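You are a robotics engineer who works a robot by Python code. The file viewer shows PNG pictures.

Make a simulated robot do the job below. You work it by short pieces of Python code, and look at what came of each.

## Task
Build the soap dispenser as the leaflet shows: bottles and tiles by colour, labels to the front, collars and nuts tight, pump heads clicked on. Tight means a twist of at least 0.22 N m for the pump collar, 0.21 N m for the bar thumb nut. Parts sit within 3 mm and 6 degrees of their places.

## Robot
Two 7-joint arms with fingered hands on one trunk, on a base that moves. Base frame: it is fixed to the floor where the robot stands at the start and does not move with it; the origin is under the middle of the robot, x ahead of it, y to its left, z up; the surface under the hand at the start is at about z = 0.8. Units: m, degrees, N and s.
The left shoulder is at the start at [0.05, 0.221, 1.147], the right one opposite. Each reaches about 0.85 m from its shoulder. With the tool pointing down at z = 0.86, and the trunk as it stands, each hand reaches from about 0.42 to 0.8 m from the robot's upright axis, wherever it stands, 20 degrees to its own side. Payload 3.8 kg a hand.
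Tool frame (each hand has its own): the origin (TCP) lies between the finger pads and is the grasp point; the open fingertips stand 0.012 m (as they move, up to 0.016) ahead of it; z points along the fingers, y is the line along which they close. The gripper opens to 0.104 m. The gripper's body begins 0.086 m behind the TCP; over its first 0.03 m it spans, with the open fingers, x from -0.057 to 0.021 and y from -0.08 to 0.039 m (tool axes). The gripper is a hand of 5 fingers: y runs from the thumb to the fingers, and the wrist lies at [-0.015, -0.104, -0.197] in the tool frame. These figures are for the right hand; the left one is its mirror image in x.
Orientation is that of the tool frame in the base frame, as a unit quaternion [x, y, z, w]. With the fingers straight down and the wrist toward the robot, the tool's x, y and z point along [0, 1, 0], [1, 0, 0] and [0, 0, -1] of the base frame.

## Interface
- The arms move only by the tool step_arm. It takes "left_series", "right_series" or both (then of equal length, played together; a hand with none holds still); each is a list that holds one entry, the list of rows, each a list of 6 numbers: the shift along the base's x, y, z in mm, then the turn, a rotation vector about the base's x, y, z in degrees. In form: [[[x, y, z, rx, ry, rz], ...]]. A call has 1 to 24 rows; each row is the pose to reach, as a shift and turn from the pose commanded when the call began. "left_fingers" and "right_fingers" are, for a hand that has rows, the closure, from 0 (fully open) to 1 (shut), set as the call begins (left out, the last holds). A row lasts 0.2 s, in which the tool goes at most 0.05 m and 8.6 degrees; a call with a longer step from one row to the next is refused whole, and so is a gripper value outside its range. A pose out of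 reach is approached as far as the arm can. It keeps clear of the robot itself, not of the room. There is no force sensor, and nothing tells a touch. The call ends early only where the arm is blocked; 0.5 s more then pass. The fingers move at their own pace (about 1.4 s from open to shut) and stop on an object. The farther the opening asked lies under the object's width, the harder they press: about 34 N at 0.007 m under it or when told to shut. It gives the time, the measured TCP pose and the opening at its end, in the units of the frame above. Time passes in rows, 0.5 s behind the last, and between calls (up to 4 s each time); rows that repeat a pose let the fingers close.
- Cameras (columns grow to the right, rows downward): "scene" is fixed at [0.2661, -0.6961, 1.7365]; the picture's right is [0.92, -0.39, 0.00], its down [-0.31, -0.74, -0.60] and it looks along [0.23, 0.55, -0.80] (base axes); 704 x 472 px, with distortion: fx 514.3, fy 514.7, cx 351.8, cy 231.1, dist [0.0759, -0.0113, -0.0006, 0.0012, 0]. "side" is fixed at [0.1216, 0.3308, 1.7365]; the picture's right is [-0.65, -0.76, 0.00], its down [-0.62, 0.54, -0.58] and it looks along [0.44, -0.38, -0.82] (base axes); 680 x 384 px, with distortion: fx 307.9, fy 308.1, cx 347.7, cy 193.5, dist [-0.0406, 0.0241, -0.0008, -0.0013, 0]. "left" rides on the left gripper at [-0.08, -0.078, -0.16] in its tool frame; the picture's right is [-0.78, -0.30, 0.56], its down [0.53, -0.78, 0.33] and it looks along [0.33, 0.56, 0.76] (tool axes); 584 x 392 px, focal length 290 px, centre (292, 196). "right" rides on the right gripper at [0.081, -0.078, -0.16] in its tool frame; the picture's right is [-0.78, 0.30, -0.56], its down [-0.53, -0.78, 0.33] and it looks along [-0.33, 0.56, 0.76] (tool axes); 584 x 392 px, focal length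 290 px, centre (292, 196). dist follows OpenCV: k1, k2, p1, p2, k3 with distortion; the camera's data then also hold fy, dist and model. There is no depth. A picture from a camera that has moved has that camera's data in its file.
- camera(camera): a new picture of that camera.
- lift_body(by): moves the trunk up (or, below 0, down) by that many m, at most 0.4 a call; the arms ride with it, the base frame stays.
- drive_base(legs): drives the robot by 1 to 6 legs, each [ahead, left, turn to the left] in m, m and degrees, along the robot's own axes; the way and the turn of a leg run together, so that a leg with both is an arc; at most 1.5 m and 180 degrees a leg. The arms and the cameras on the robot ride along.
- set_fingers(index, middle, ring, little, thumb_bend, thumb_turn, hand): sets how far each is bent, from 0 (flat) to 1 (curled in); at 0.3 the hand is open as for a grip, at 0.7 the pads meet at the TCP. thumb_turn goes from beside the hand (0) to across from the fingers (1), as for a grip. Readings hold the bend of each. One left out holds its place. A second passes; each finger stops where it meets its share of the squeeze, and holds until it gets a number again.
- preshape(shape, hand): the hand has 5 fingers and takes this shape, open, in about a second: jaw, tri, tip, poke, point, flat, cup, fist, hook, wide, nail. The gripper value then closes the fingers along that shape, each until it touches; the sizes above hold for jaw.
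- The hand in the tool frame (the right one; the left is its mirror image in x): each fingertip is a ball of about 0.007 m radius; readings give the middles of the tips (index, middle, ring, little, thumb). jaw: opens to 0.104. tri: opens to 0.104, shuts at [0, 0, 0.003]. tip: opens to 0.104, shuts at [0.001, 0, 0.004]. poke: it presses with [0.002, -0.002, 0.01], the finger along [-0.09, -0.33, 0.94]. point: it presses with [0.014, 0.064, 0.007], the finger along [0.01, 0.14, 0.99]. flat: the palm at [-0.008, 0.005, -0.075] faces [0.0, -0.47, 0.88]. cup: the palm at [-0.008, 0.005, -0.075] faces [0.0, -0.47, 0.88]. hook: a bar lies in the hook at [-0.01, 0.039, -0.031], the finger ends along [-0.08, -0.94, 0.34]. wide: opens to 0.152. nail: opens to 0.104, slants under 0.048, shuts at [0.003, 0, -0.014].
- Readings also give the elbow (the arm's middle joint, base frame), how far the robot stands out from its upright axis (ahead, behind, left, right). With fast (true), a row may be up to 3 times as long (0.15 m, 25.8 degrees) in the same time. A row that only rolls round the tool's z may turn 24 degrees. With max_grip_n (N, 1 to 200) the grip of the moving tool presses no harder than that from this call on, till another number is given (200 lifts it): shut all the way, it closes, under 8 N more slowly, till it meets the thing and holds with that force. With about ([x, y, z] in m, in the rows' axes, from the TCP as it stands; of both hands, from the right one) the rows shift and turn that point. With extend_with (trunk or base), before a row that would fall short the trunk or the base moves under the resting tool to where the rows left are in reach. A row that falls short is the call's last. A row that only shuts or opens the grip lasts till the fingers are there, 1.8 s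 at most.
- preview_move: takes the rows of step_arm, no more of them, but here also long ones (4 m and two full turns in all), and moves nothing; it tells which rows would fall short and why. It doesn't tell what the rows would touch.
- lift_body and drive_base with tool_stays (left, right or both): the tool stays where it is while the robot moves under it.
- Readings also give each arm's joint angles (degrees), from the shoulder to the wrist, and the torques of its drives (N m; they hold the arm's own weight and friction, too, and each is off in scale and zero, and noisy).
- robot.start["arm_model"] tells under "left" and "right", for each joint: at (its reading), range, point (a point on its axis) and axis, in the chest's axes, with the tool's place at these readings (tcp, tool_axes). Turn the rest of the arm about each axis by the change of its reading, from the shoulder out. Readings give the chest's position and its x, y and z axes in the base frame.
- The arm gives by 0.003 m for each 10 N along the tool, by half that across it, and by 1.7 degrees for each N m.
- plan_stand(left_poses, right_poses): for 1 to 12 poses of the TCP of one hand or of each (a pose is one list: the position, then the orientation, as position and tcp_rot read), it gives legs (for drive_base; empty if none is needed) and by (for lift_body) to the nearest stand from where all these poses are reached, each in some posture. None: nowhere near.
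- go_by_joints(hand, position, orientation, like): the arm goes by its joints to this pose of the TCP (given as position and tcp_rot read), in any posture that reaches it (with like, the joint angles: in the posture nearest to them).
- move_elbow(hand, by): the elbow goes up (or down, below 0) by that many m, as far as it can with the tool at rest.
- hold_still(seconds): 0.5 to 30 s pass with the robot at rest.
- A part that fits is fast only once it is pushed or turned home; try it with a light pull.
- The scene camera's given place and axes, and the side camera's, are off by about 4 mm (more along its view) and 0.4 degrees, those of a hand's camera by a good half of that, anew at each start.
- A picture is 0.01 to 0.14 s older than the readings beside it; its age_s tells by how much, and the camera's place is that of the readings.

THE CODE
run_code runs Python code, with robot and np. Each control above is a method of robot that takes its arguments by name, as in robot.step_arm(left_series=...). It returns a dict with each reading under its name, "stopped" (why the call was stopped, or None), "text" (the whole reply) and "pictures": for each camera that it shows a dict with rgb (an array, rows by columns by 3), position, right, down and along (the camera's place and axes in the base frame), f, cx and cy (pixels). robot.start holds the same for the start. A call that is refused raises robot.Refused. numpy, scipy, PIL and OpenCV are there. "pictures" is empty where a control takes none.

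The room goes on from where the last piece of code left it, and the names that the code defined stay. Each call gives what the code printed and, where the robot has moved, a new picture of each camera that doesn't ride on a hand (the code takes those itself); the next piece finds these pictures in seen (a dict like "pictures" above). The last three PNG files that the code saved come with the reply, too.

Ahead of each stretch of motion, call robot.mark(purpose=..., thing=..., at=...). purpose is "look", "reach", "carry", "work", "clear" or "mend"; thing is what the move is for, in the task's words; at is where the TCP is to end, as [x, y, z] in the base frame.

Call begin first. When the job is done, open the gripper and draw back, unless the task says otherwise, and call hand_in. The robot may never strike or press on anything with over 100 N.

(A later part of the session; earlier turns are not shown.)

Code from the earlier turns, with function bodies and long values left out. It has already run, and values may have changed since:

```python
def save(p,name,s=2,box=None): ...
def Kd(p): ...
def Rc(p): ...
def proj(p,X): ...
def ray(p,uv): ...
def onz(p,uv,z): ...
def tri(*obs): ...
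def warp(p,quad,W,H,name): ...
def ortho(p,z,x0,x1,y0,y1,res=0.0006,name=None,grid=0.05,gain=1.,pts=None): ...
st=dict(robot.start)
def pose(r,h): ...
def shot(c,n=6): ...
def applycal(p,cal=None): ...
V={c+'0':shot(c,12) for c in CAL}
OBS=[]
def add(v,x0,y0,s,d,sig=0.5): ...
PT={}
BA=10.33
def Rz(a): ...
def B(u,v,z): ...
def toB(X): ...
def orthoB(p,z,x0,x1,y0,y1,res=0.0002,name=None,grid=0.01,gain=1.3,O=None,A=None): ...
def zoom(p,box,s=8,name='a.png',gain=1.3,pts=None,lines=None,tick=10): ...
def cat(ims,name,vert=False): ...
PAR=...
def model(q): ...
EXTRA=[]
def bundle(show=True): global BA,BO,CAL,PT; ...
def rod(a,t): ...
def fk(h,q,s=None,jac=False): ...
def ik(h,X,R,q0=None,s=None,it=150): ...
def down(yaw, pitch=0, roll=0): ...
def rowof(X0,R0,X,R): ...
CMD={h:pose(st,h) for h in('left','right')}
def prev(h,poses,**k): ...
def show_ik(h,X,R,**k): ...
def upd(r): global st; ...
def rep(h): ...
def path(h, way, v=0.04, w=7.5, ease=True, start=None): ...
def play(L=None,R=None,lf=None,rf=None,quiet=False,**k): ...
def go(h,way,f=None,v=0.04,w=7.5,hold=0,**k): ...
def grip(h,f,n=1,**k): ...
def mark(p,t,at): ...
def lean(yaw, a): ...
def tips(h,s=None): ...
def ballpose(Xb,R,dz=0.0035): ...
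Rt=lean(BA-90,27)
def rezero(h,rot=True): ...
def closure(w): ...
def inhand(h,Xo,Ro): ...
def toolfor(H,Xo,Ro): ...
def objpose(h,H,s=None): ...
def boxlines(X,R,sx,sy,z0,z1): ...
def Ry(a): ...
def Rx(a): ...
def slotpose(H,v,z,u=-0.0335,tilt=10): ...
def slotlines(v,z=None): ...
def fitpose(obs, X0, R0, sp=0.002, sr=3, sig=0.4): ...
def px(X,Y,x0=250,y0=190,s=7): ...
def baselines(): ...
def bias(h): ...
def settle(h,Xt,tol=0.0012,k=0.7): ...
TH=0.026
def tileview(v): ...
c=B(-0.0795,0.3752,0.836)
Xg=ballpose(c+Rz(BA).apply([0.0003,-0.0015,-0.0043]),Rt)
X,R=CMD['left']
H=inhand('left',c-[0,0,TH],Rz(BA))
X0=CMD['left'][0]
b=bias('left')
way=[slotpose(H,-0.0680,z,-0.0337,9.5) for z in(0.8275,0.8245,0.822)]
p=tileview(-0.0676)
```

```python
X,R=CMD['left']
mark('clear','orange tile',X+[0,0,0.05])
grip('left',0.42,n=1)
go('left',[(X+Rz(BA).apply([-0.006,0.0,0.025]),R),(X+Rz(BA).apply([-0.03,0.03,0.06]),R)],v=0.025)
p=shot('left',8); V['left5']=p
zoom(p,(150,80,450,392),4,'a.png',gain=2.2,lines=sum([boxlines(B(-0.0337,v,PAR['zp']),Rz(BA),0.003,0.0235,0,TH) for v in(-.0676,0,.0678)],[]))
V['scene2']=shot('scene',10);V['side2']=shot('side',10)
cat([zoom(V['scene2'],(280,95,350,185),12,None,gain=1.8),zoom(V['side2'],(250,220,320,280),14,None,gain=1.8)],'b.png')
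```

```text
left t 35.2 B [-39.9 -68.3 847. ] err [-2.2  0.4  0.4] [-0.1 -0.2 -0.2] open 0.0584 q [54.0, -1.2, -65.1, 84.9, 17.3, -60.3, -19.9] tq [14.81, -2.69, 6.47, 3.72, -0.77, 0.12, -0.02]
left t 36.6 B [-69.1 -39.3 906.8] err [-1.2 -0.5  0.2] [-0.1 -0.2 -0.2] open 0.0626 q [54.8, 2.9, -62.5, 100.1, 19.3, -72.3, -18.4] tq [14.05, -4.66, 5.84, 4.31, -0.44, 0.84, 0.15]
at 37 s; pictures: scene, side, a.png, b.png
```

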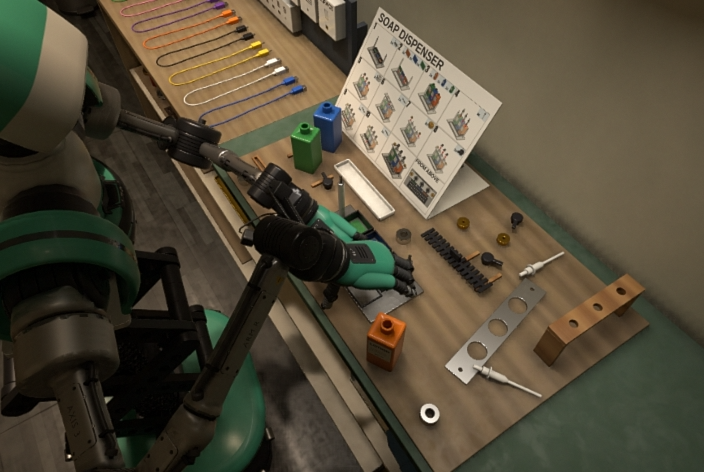

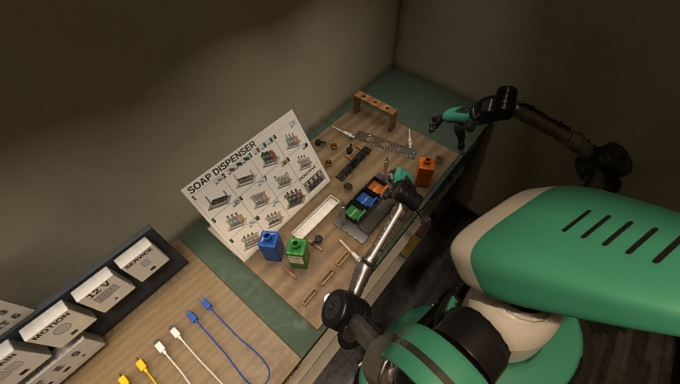

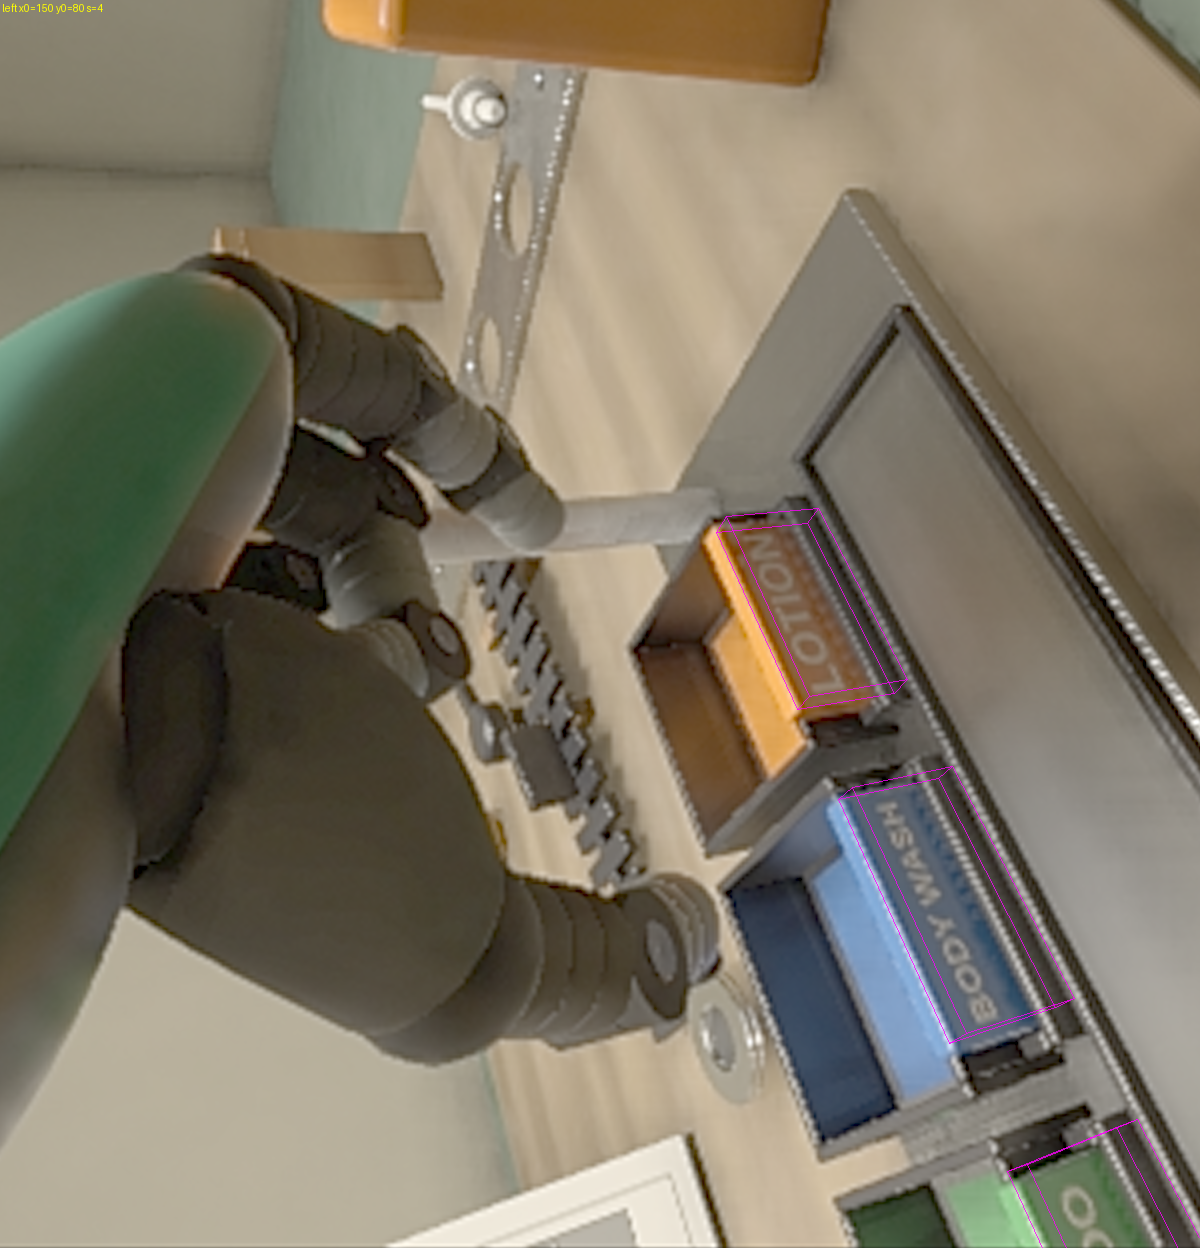

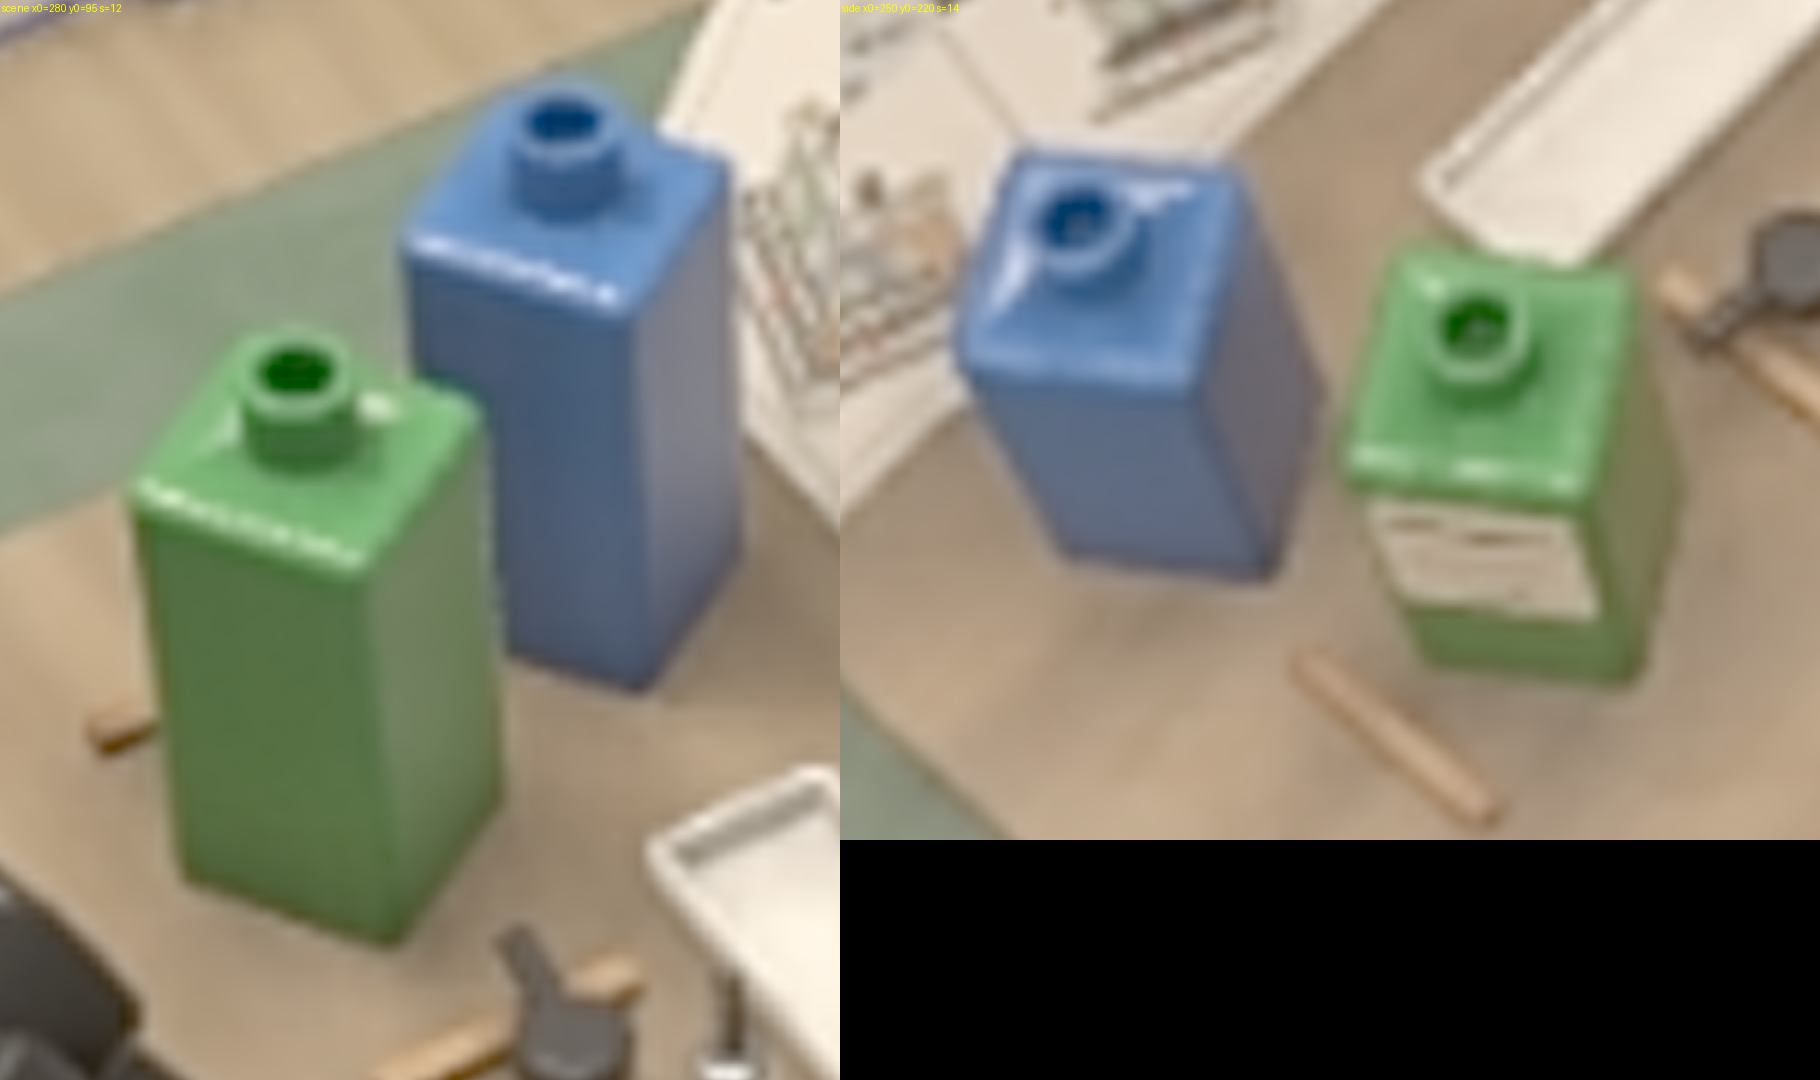

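```python
add('left5',150,80,4,dict(oFR=(632,650),oFL=(708,856),oNL=(812,745),bNR=(833,778),bFR=(719,889),bFL=(822,1161),bNL=(968,1096),gNR=(995,1141),gFR=(836,1203),plNR=(847,194),frNR=(900,307),frFR=(797,459),leaf=(690,1136),col1=(718,1041),barN=(540,78)),0.8)
import inspect
add('scene2',280,95,12,dict(gneck2=(296,374),bneck=(562,124)))
add('side2',250-60,220,14,dict(gneck2=(1476,326),bneck=(1081,222)))
add('left1',130,0,4,dict(gneck2=(205,1342)),1.0)
bundle(False)
for k in ['gneck2','bneck','oneck','col1','col3','barN','barF']: print(k,PT[k],toB(PT[k]))
def circ(X,R,r,z=0,n=24): return [X+R.apply([r*np.cos(a),r*np.sin(a),z]) for a in np.linspace(0,2*np.pi,n+1)]
ims=[]
for v,k in(('scene2','gneck2'),('side2','gneck2'),('left0','gneck'),('scene2','bneck'),('side2','bneck'),('left0','bneck'),('scene2','oneck'),('side2','oneck'),('right0','oneck')):
    ims.append(orthoB(V[v],0.921,-0.05,0.05,-0.05,0.05,res=0.00025,O=PT[k],A=0,gain=1.6))
cat([cat(ims[i:i+3],'t.png') for i in(0,3,6)],'a.png',True)
import os;os.remove('t.png')
```

```text
scene [-2.1 -2.1  6.7] [-0.35  0.15 -0.06]
side [ 0.3 -0.5  3.7] [-0.02  0.33  0.14]
left [ 1.4 -1.4  2.9] [-0.02  0.17  0.14]
right [-0.9 -0.2 -5.4] [0.12 0.13 0.07]
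left0 rms 0.33 [('gFL', [-1.2, 0.9]), ('gNR', [0.5, -1.5])]
right0 rms 0.52 [('gNR', [-0.3, -2.1]), ('bNR', [-0.7, -1.4]), ('oNL', [0.5, -1.2])]
scene0 rms 0.28 []
side0 rms 0.27 []
left1 rms 0.34 []
side1 rms 0.24 []
left2 rms 0.22 []
left4 rms 3.32 [('bFR', [-0.2, -1.1]), ('oNL', [0.7, 1.3]), ('oFR', [-4.5, 10.4])]
left5 rms 0.55 [('bNL', [1.2, -0.5]), ('leaf', [-1.3, -0.7])]
scene2 rms 0.13 []
side2 rms 0.13 []
{'bx': 0.5511, 'by': -0.1143, 'ba': 10.3276, 'zp': 0.816, 'zw': 0.8405, 'zs': 0.8242, 'zf': 0.8208, 'zsh': 0.9263, 'zst': 0.949, 'pitch': 0.0675, 'hw': 0.03, 'post': 0.1197, 'plF': 0.0348, 'plN': -0.0963, 'plW': 0.1385, 'frF': -0.0449, 'frN': -0.0945, 'frW': 0.1025, 'sN': -0.0396, 'sW': 0.0272}
gneck2 [0.5163 0.1917 0.9371] [0.0206 0.3072 0.9371]
bneck [0.5895 0.2399 0.9378] [0.1013 0.3416 0.9378]
oneck [ 0.4772 -0.3361  0.939 ] [-0.1125 -0.2049  0.939 ]
col1 [ 0.6319 -0.1047  0.8299] [ 0.0812 -0.0051  0.8299]
col3 [0.3581 0.2016 0.8281] [-0.1333  0.3454  0.8281]
barN [ 0.5953 -0.4175  0.8156] [-0.0109 -0.3062  0.8156]
barF [ 0.816  -0.3241  0.8169] [ 0.223  -0.2539  0.8169]
at 37 s; pictures: a.png
```

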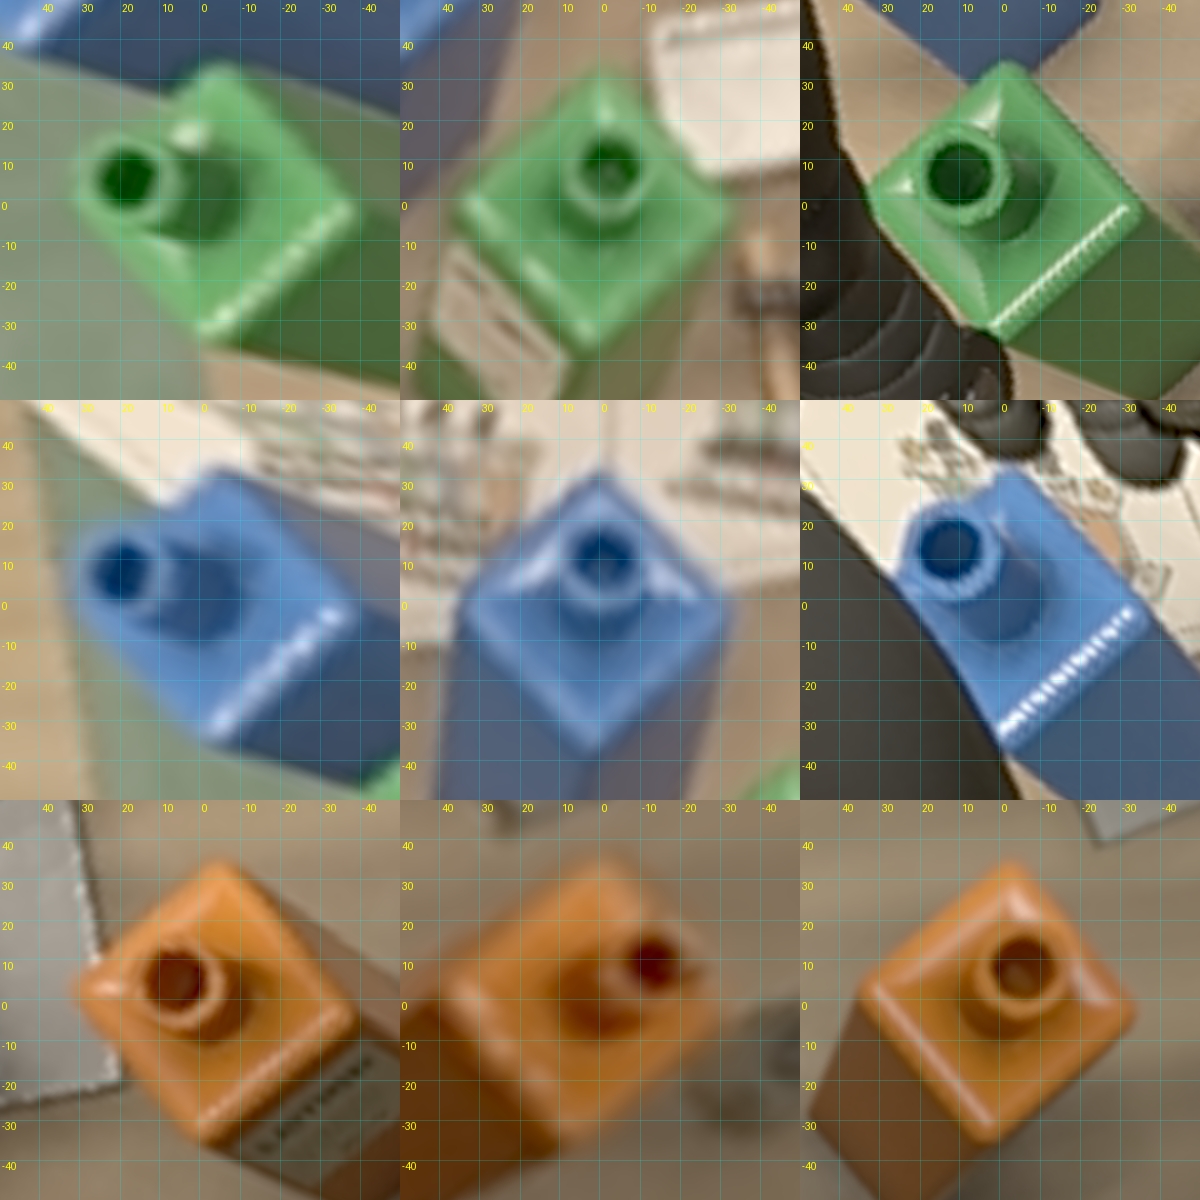

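```python
OBS[:]=[o for o in OBS if not(o[0]=='left4' and o[1]=='oFR')]
ZT=0.811
G=np.array([*PT['gneck2'][:2],ZT]); Og=np.array([*PT['oneck'][:2],ZT]); Bl=np.array([*PT['bneck'][:2],ZT])
yg,yo,yb=130.6-180,220-180,43-180
for h,X,y in(('left',G,yg),('right',Og,yo),('left',Bl,yb)): show_ik(h,X+[0,0,0.095],down(y))
mark('reach','green and orange bottles',G+[0,0,0.095])
upd(robot.preshape(shape='jaw',hand='left'))
L=path('left',[(B(-0.075,0.06,0.985),lean(-70,22)),(G+[-0.02,-0.03,0.18],lean(yg-4,4)),(G+[0,0,0.15],down(yg))])
R_=path('right',[(Og+[-0.005,0,0.19],down(yo-6)),(Og+[0,0,0.15],down(yo))],v=0.02,w=4)
play(L=L,R=R_,lf=0.22,rf=0.22)
V['left6']=shot('left',8);V['right1']=shot('right',8)
def botlines(X,yaw):
    R=Rz(yaw) if np.isscalar(yaw) else yaw
    return boxlines(X,R,0.026,0.026,0,0.11)+[circ(X,R,0.0105,0.1272),circ(X,R,0.0075,0.1272)]
zoom(V['left6'],(150,80,500,392),4,'a.png',gain=1.8,lines=botlines(G,yg)+botlines(Bl,yb),pts=tips('left'))
zoom(V['right1'],(0,0,434,392),3.5,'b.png',gain=1.8,lines=botlines(Og,yo)+baselines(),pts=list(tips('right'))+[PT['barN'],PT['col1'],model(PAR)['studR']])
```

```text
left [0.516 0.192 0.906] [ 40.  44. -23. 107.  67. -80. -16.] err 0.000 0.0 elbow [0.19 0.42 0.98]
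right [ 0.477 -0.336  0.906] [ 15.  69.  -1. 109.  85. -67. -22.] err 0.000 0.0 elbow [ 0.09 -0.49  1.04]
left [0.59  0.24  0.906] [  91.   17.  -68.   20.   97. -115. -129.] err 0.007 0.8 elbow [0.34 0.25 1.13]
left t 40.5 B [ 19.5 306.8 961.9] err [-1.  -0.7  0.9] [-0.2 -0.2  0.1] open 0.0757 q [45.3, 41.4, -18.5, 108.3, 68.0, -89.1, -14.2] tq [14.86, 4.11, 5.93, 3.42, 0.17, 0.87, 0.13]
right t 40.5 B [-113.6 -203.   959.8] err [-1.4  1.8 -1.2] [-0.1  0.   0.1] open 0.08 q [22.9, 75.6, -4.7, 110.4, 91.9, -69.4, -19.1] tq [6.42, 11.11, 9.95, 3.34, 0.31, 0.97, 0.27]
at 40 s; pictures: scene, side, a.png, b.png
```

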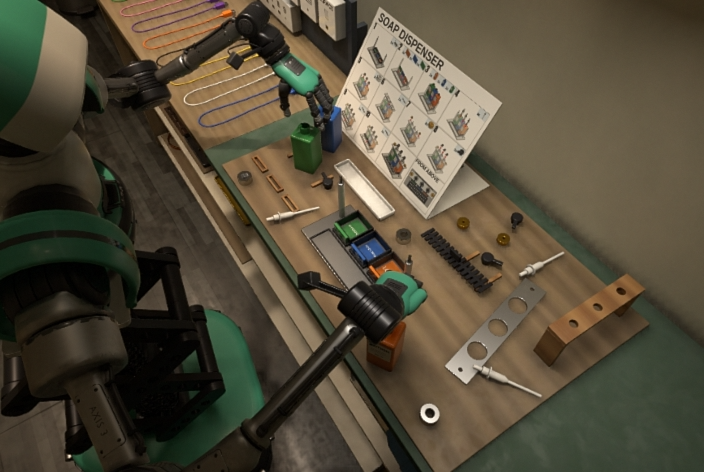

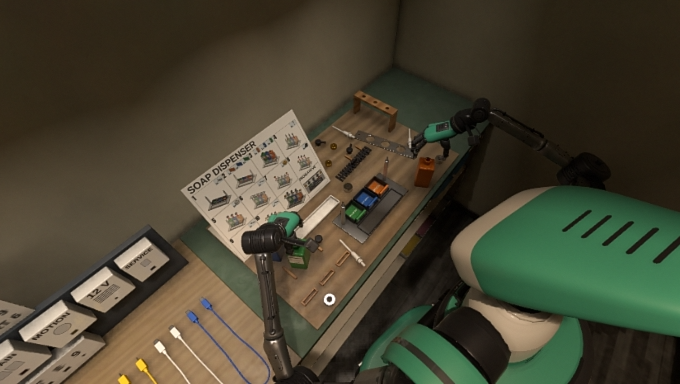

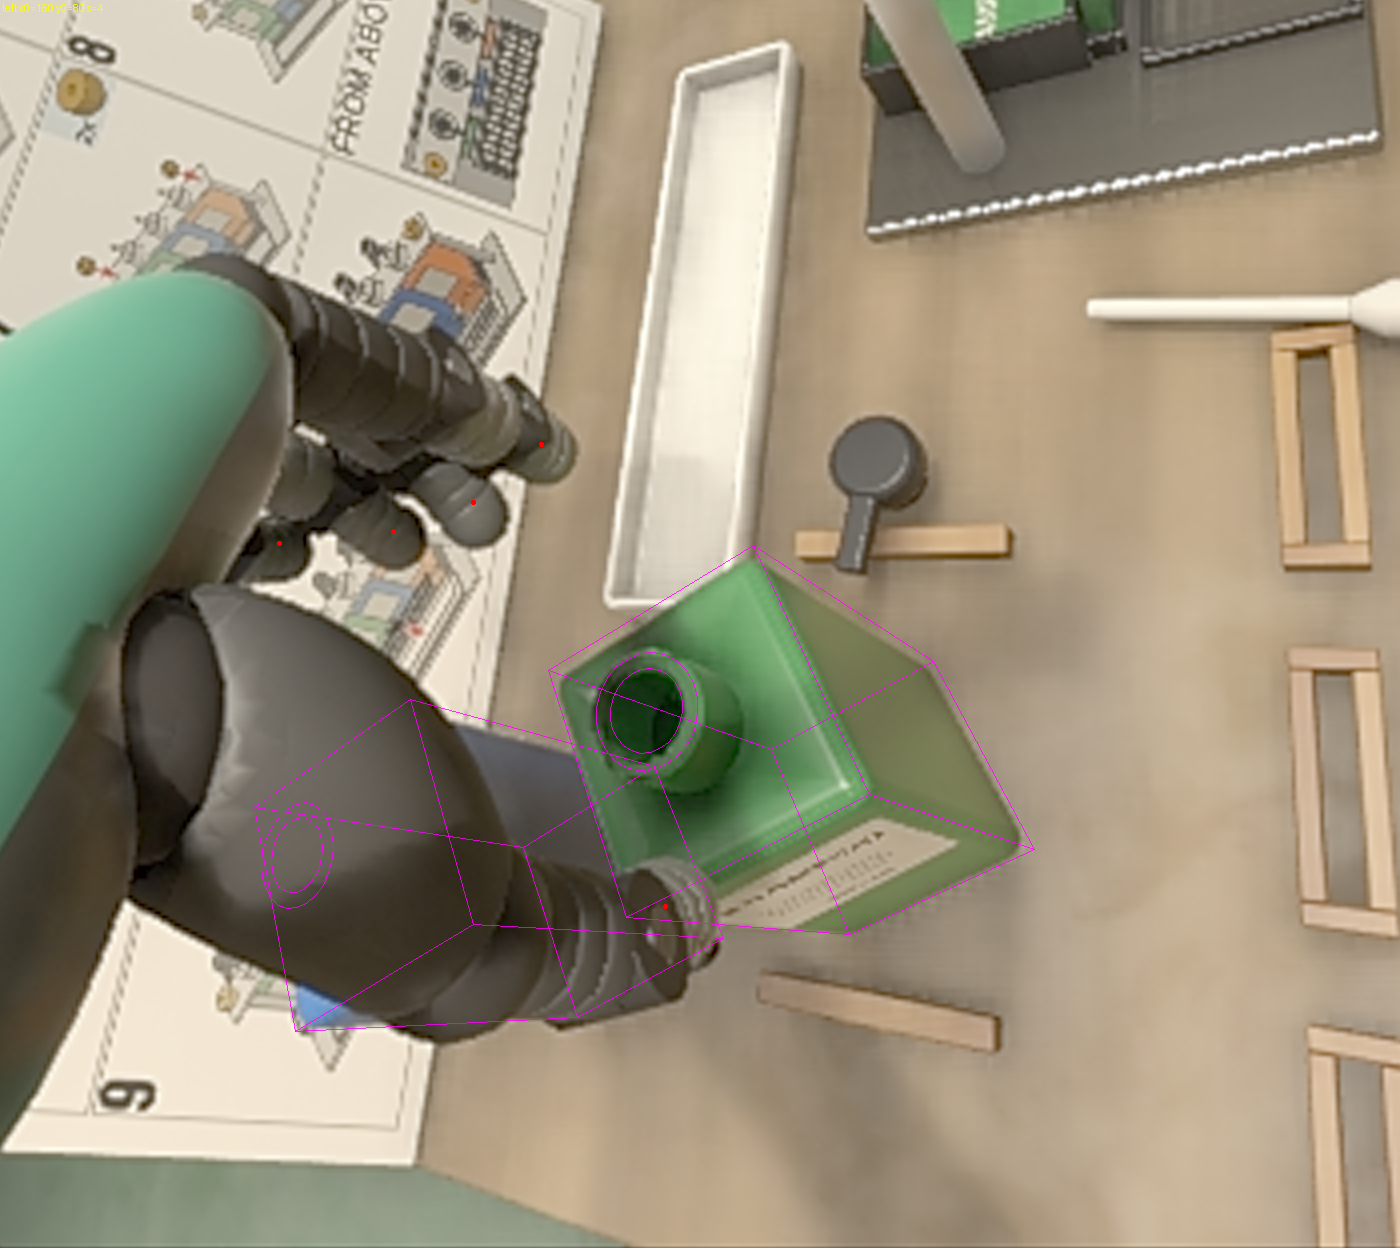

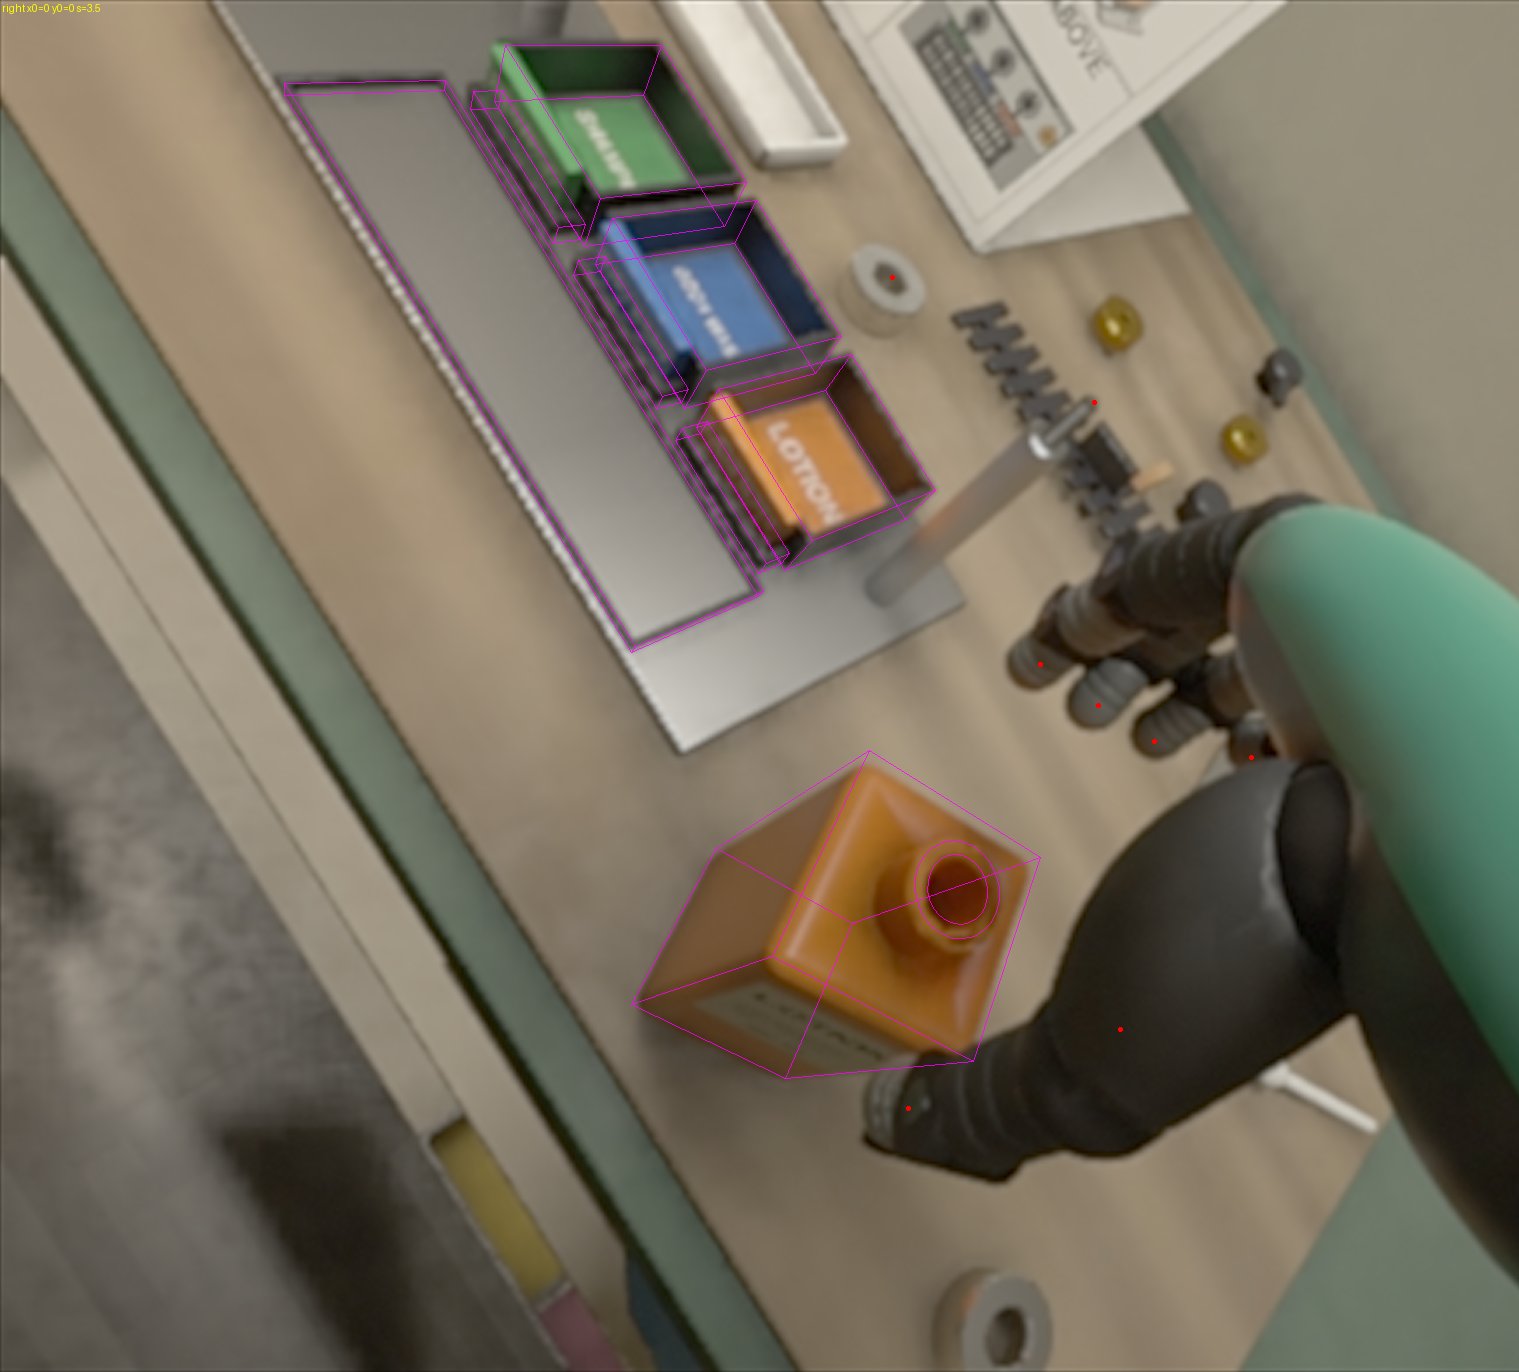

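```python
add('right1',0,0,3.5,dict(plNR=(683,752),plFR=(966,602),frNR=(632,646),frFR=(755,592),frNL=(283,82),frFL=(443,79),gFL=(663,43),gFR=(743,184),oFR=(932,487),oFL=(848,354),bFR=(838,335),col1=(888,279),studR=(1089,403),shR=(1043,443),leaf=(980,251),nut1=(1121,320),nut2=(1247,437),oneck=(956,890),col2=(1005,1336),trFR=(846,141),trNR=(768,155),grFL=(1001,303),grNL=(951,318)),0.8)
add('left6',150,80,4,dict(gneck2=(648,712),plFL=(872,232),plNL=(1378,135),leaf=(602,3),trFR=(680,74),trNR=(787,44),trFL=(608,603),p1tip=(1090,309),frFL=(1145,57),frNL=(1362,8),gFL=(863,68),hbNR=(1351,326),hbNL=(1370,565),hbFL=(1285,566),hgNR=(1377,651),hgFL=(1305,923),hoFR=(1310,1027),head1=(875,458)),0.7)
add('scene0',350,190,5,dict(col2=(400,1115)))
add('side0',170,70,4,dict(col2=(1077,352)),1)
add('left0',230,190,5,dict(head1=(747,210)))
TIPOBS=[('right1',tips('right')[0],np.array([1034,662])/3.5),('right1',tips('right')[1],np.array([1095,701])/3.5),('left6',tips('left')[1],np.array([150+475/4,80+512/4]))]
EXTRA[:]=[lambda P_,q,cal: np.concatenate([(proj(applycal(V[v],cal[V[v]['cam']]),X)-u)/1.5 for v,X,u in TIPOBS])]
bundle(False)
for k in ['gneck2','bneck','oneck','col1','col2','col3','barN','barF','head1','nut1','nut2']: print(k,PT[k],toB(PT[k]))
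G=np.array([*PT['gneck2'][:2],ZT]); Og=np.array([*PT['oneck'][:2],ZT]); Bl=np.array([*PT['bneck'][:2],ZT])
cat([zoom(V['left6'],(270,200,420,330),6,None,gain=1.8,lines=botlines(G,yg)),zoom(V['right1'],(170,200,320,330),6,None,gain=1.8,lines=botlines(Og,yo))],'a.png')
```

```text
scene [-2.3 -1.9  5.7] [-0.33  0.13 -0.11]
side [ 0.1 -0.7  3.5] [-0.01  0.29  0.11]
left [ 1.6 -1.8  2.9] [-0.02  0.13  0.11]
right [-0.2  0.2 -5.6] [0.15 0.09 0.1 ]
left0 rms 0.33 [('gFL', [-1.1, 0.9]), ('gNR', [0.5, -1.5])]
right0 rms 0.54 [('gNR', [-0.2, -2.2]), ('bNR', [-0.7, -1.6]), ('oNL', [0.4, -1.4])]
scene0 rms 0.28 []
side0 rms 0.29 []
left1 rms 0.34 []
side1 rms 0.25 []
left2 rms 0.22 []
left4 rms 0.66 [('oNL', [0.4, 1.5])]
left5 rms 0.61 [('bNL', [1.1, -0.5]), ('leaf', [-1.9, -0.7])]
scene2 rms 0.13 []
side2 rms 0.15 []
right1 rms 0.47 [('frFR', [1.3, -0.3]), ('gFL', [-1.2, 0.6]), ('nut1', [1.1, -0.6])]
left6 rms 0.37 [('leaf', [-0.2, 1.0])]
{'bx': 0.551, 'by': -0.1147, 'ba': 10.2823, 'zp': 0.8158, 'zw': 0.8404, 'zs': 0.8239, 'zf': 0.8205, 'zsh': 0.9262, 'zst': 0.9488, 'pitch': 0.0675, 'hw': 0.03, 'post': 0.1197, 'plF': 0.0347, 'plN': -0.0962, 'plW': 0.1385, 'frF': -0.0449, 'frN': -0.0945, 'frW': 0.1025, 'sN': -0.0396, 'sW': 0.0272}
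gneck2 [0.5161 0.1913 0.937 ] [0.0203 0.3074 0.937 ]
bneck [0.5897 0.2395 0.9375] [0.1013 0.3417 0.9375]
oneck [ 0.4769 -0.3368  0.939 ] [-0.1126 -0.2053  0.939 ]
col1 [ 0.6318 -0.1053  0.8295] [ 0.0812 -0.0051  0.8295]
col2 [ 0.5018 -0.4701  0.8275] [-0.1119 -0.3409  0.8275]
col3 [0.3581 0.2014 0.8277] [-0.1334  0.3455  0.8277]
barN [ 0.595  -0.4183  0.8153] [-0.0109 -0.3065  0.8153]
barF [ 0.816  -0.3249  0.8165] [ 0.2232 -0.2541  0.8165]
head1 [0.5352 0.1052 0.8289] [0.0237 0.2192 0.8289]
nut1 [ 0.7714 -0.1249  0.826 ] [ 0.215  -0.0493  0.826 ]
nut2 [ 0.83   -0.1967  0.8236] [ 0.2599 -0.1305  0.8236]
at 40 s; pictures: a.png
```

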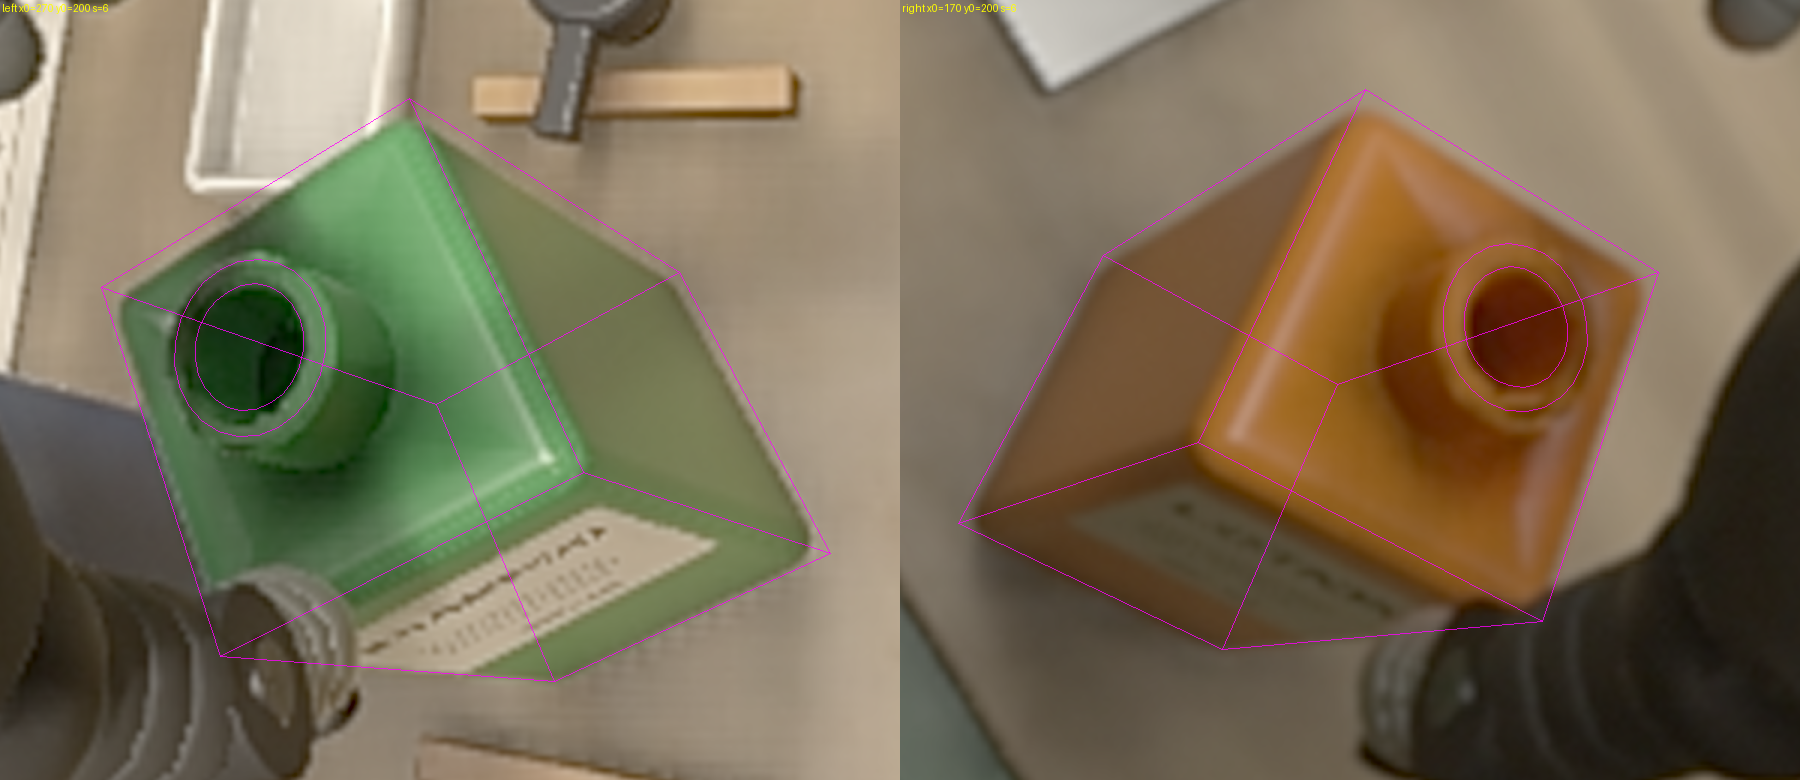

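```python
def fingers(h,**k):
    r=upd(robot.set_fingers(hand=h,**k)); print(h,'open',st[h+'_opening'],st[h+'_bend'],np.round(np.array(st[h+'_fingertips'])*1000,1).tolist()); return r
XL=G+[0,0,0.094]+bias('left')*0.5; XR=Og+[0,0,0.095]+bias('right')*0.5
play(L=path('left',[(XL,down(yg))],v=0.025),R=path('right',[(XR,down(yo))],v=0.025),max_grip_n=22)
fingers('right',index=0.7,middle=0.7,thumb_bend=0.7)
fingers('left',index=0.7,middle=0.7,thumb_bend=0.7)
rep('left');rep('right')
pl=shot('left',6);pr=shot('right',6)
cat([zoom(pl,(200,160,400,360),4.5,None,gain=1.8,lines=botlines(G,yg)),zoom(pr,(184,160,384,360),4.5,None,gain=1.8,lines=botlines(Og,yo))],'a.png')
```

```text
left t 41.9 B [ 20.1 307.1 906.1] err [-0.6 -0.7  1.5] [-0.  -0.3  0. ] open 0.0809 q [38.5, 41.5, -19.6, 107.3, 65.0, -82.3, -17.7] tq [13.55, 4.0, 5.95, 4.47, 0.36, 0.84, 0.14]
right t 41.9 B [-113.2 -203.9  907.2] err [-1.6  2.1  0.6] [-0.1  0.   0.1] open 0.08 q [15.9, 73.7, -5.2, 109.5, 88.7, -63.2, -21.9] tq [6.38, 11.25, 9.73, 3.66, 0.28, 1.0, 0.26]
right open 0.0494 [0.42, 0.42, 0.39, 0.39, 0.66, 1.0] [[10.9, 41.5, 7.0], [-13.4, 41.6, 9.4], [-26.5, 47.2, 0.5], [-42.8, 47.9, -14.4], [1.1, -22.9, 6.2]]
left open 0.0499 [0.41, 0.42, 0.39, 0.4, 0.66, 1.0] [[-10.5, 41.7, 6.0], [13.1, 41.4, 8.7], [27.5, 47.7, -0.1], [42.8, 49.3, -15.1], [-1.0, -22.1, 5.7]]
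left t 44.4 B [ 20.4 307.1 907.2] err [-0.3 -0.6  2.6] [-0.2 -0.4  0. ] open 0.0499 q [38.5, 41.6, -19.5, 107.5, 65.0, -82.2, -17.6] tq [11.92, 3.77, 4.92, 3.31, 0.14, 0.59, 0.06]
right t 44.4 B [-111.4 -204.5  908.4] err [0.3 1.9 1.8] [-0.2 -0.1 -0.1] open 0.0494 q [16.1, 73.8, -5.2, 109.6, 88.7, -63.3, -21.8] tq [5.0, 10.25, 8.42, 3.44, 0.24, 0.76, 0.16]
at 44 s; pictures: scene, side, a.png
```

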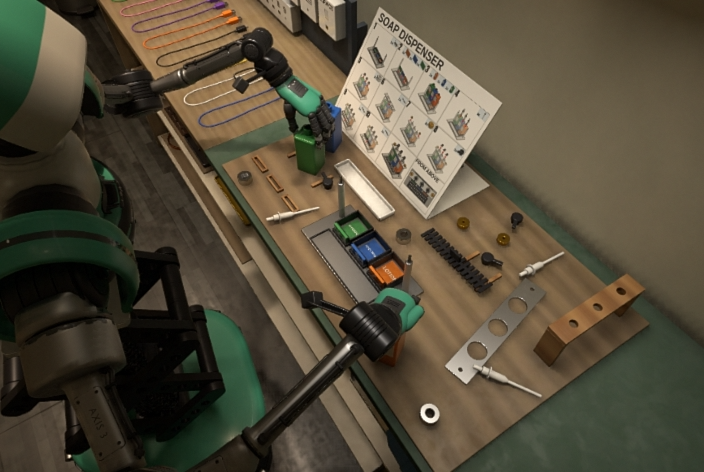

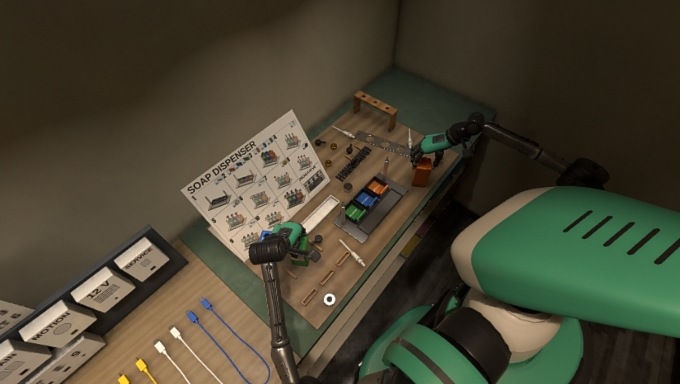

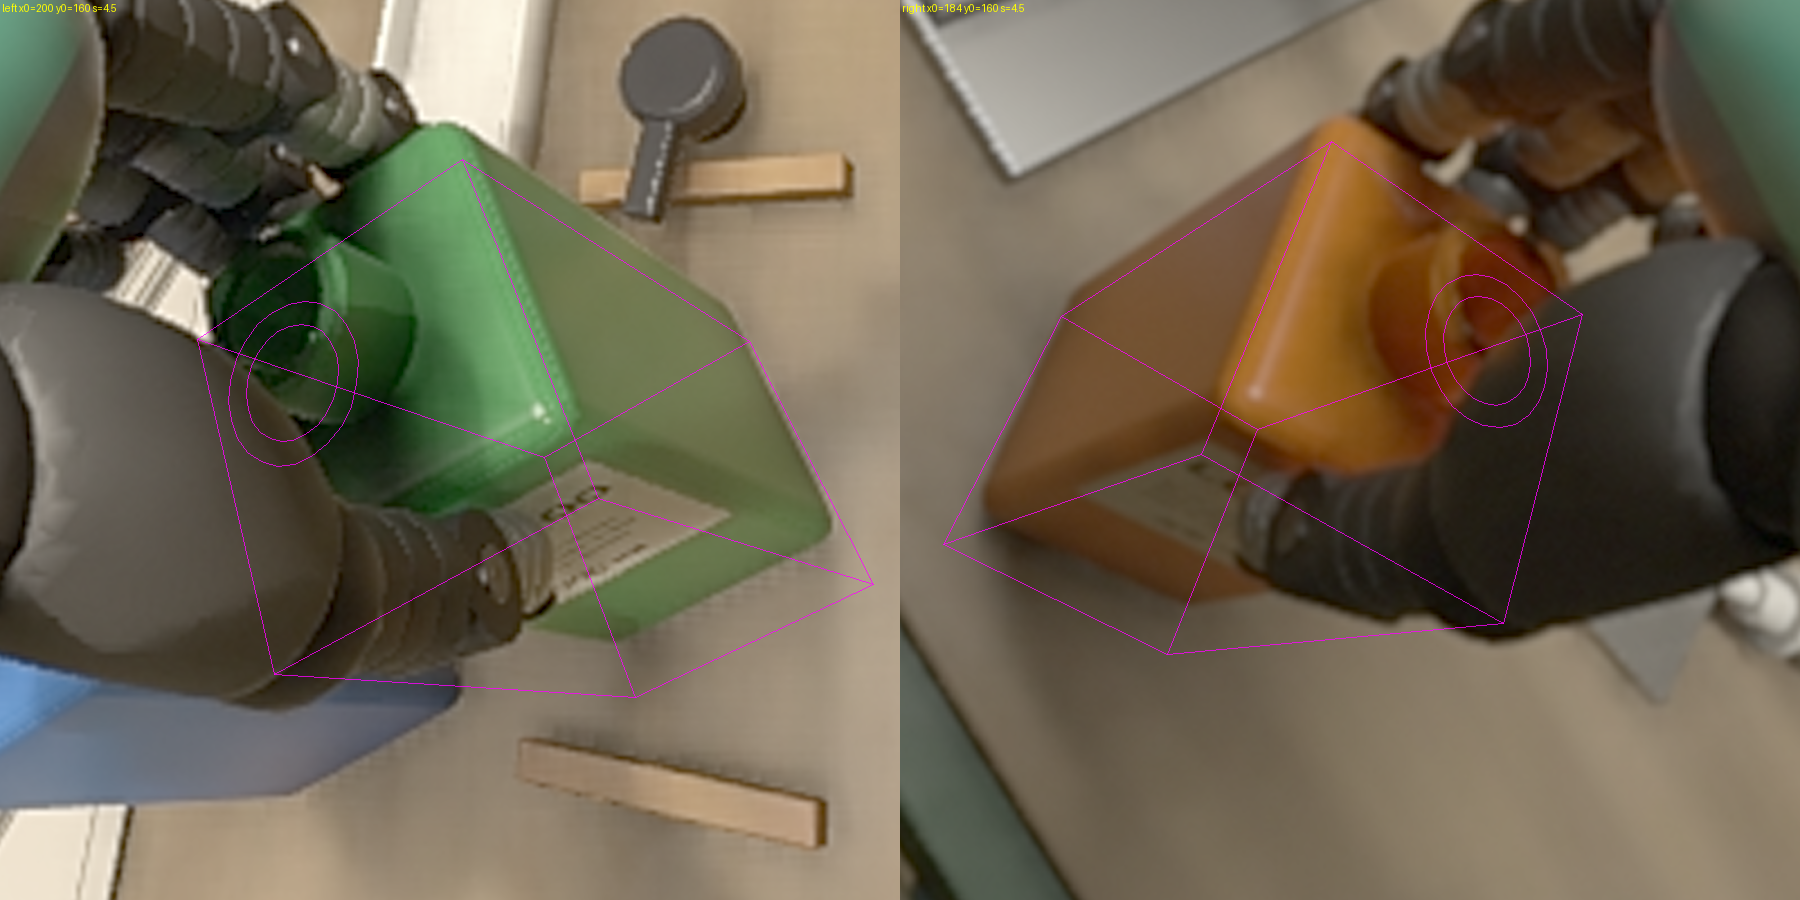

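```python
def griph(h):
    t=np.array(st[h+'_fingertips']); return ((t[0,1]+t[1,1])/2-0.007+t[4,1]+0.0082)/2
HO=inhand('right',Og+Rz(yo).apply([griph('right')-0.0,0,0]),Rz(yo))
HG=inhand('left',G+Rz(yg).apply([griph('left')-0.0,0,0]),Rz(yg))
print(HO[0],HG[0])
mark('carry','orange and green bottles',toolfor(HO,B(0,-0.0675,PAR['zp']),Rz(BA))[0])
R_=path('right',[(CMD['right'][0]+[0,0,0.03],CMD['right'][1]),toolfor(HO,B(-0.095,-0.16,0.872),Rz(BA+18)),toolfor(HO,B(-0.065,-0.08,0.872),Rz(BA+3)),toolfor(HO,B(-0.01,-0.0675,0.868),Rz(BA)),toolfor(HO,B(0,-0.0675,0.851),Rz(BA))],v=0.028,w=6)
L=path('left',[(CMD['left'][0]+[0,0,0.03],CMD['left'][1]),toolfor(HG,B(-0.02,0.28,0.872),Rz(yg+15)),toolfor(HG,B(-0.06,0.22,0.872),Rz(BA-15))],v=0.018,w=5)
play(L=L,R=R_)
print(st['left_fingertips'],st['right_fingertips'])
def pocketlines(v,z=None,w=0.0275):
    z=PAR['zw'] if z is None else z
    return [[B(a*w,v+b*w,z) for a,b in((1,1),(1,-1),(-1,-1),(-1,1),(1,1))]]
pr=shot('right',8); ps=shot('scene',8); pd=shot('side',8)
Xo,Ro=objpose('right',HO); print(toB(Xo))
zoom(pr,(160,160,384,360),6,'a.png',gain=2,lines=botlines(Xo,Ro)+pocketlines(-0.0675))
cat([zoom(ps,(350,215,430,305),10,None,gain=2,lines=botlines(Xo,Ro)+pocketlines(-0.0675)),zoom(pd,(350,150,410,220),13,None,gain=2,lines=botlines(Xo,Ro)+pocketlines(-0.0675))],'b.png')
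```

```text
[0.0001 0.0085 0.0974] [-0.0003  0.0093  0.0963]
left t 47.4 B [-69.4 222.5 968.5] err [ 0.3 -0.   0.3] [-0.2 -0.  -0.1] open 0.0496 q [47.6, 29.7, -36.8, 132.2, 28.8, -110.4, 47.9] tq [13.39, 0.38, 5.05, 2.7, -0.47, 0.63, 0.07]
right t 47.4 B [-10.8 -67.8 946.8] err [-2.3 -0.9 -1.6] [-0.2 -0.1  0.3] open 0.0494 q [53.8, 44.4, -36.2, 111.1, 45.2, -85.6, 31.4] tq [9.3, 4.42, 8.77, 5.91, -0.18, 1.1, 0.21]
[[-0.0105, 0.0417, 0.006], [0.0131, 0.0414, 0.0087], [0.0275, 0.0477, -0.0001], [0.0428, 0.0493, -0.0151], [0.0002, -0.0225, 0.0061]] [[0.0109, 0.0415, 0.007], [-0.0131, 0.042, 0.0092], [-0.0265, 0.0472, 0.0005], [-0.0428, 0.0479, -0.0144], [0.0, -0.0232, 0.0062]]
[-0.0022 -0.0684  0.8494]
at 47 s; pictures: scene, side, a.png, b.png
```

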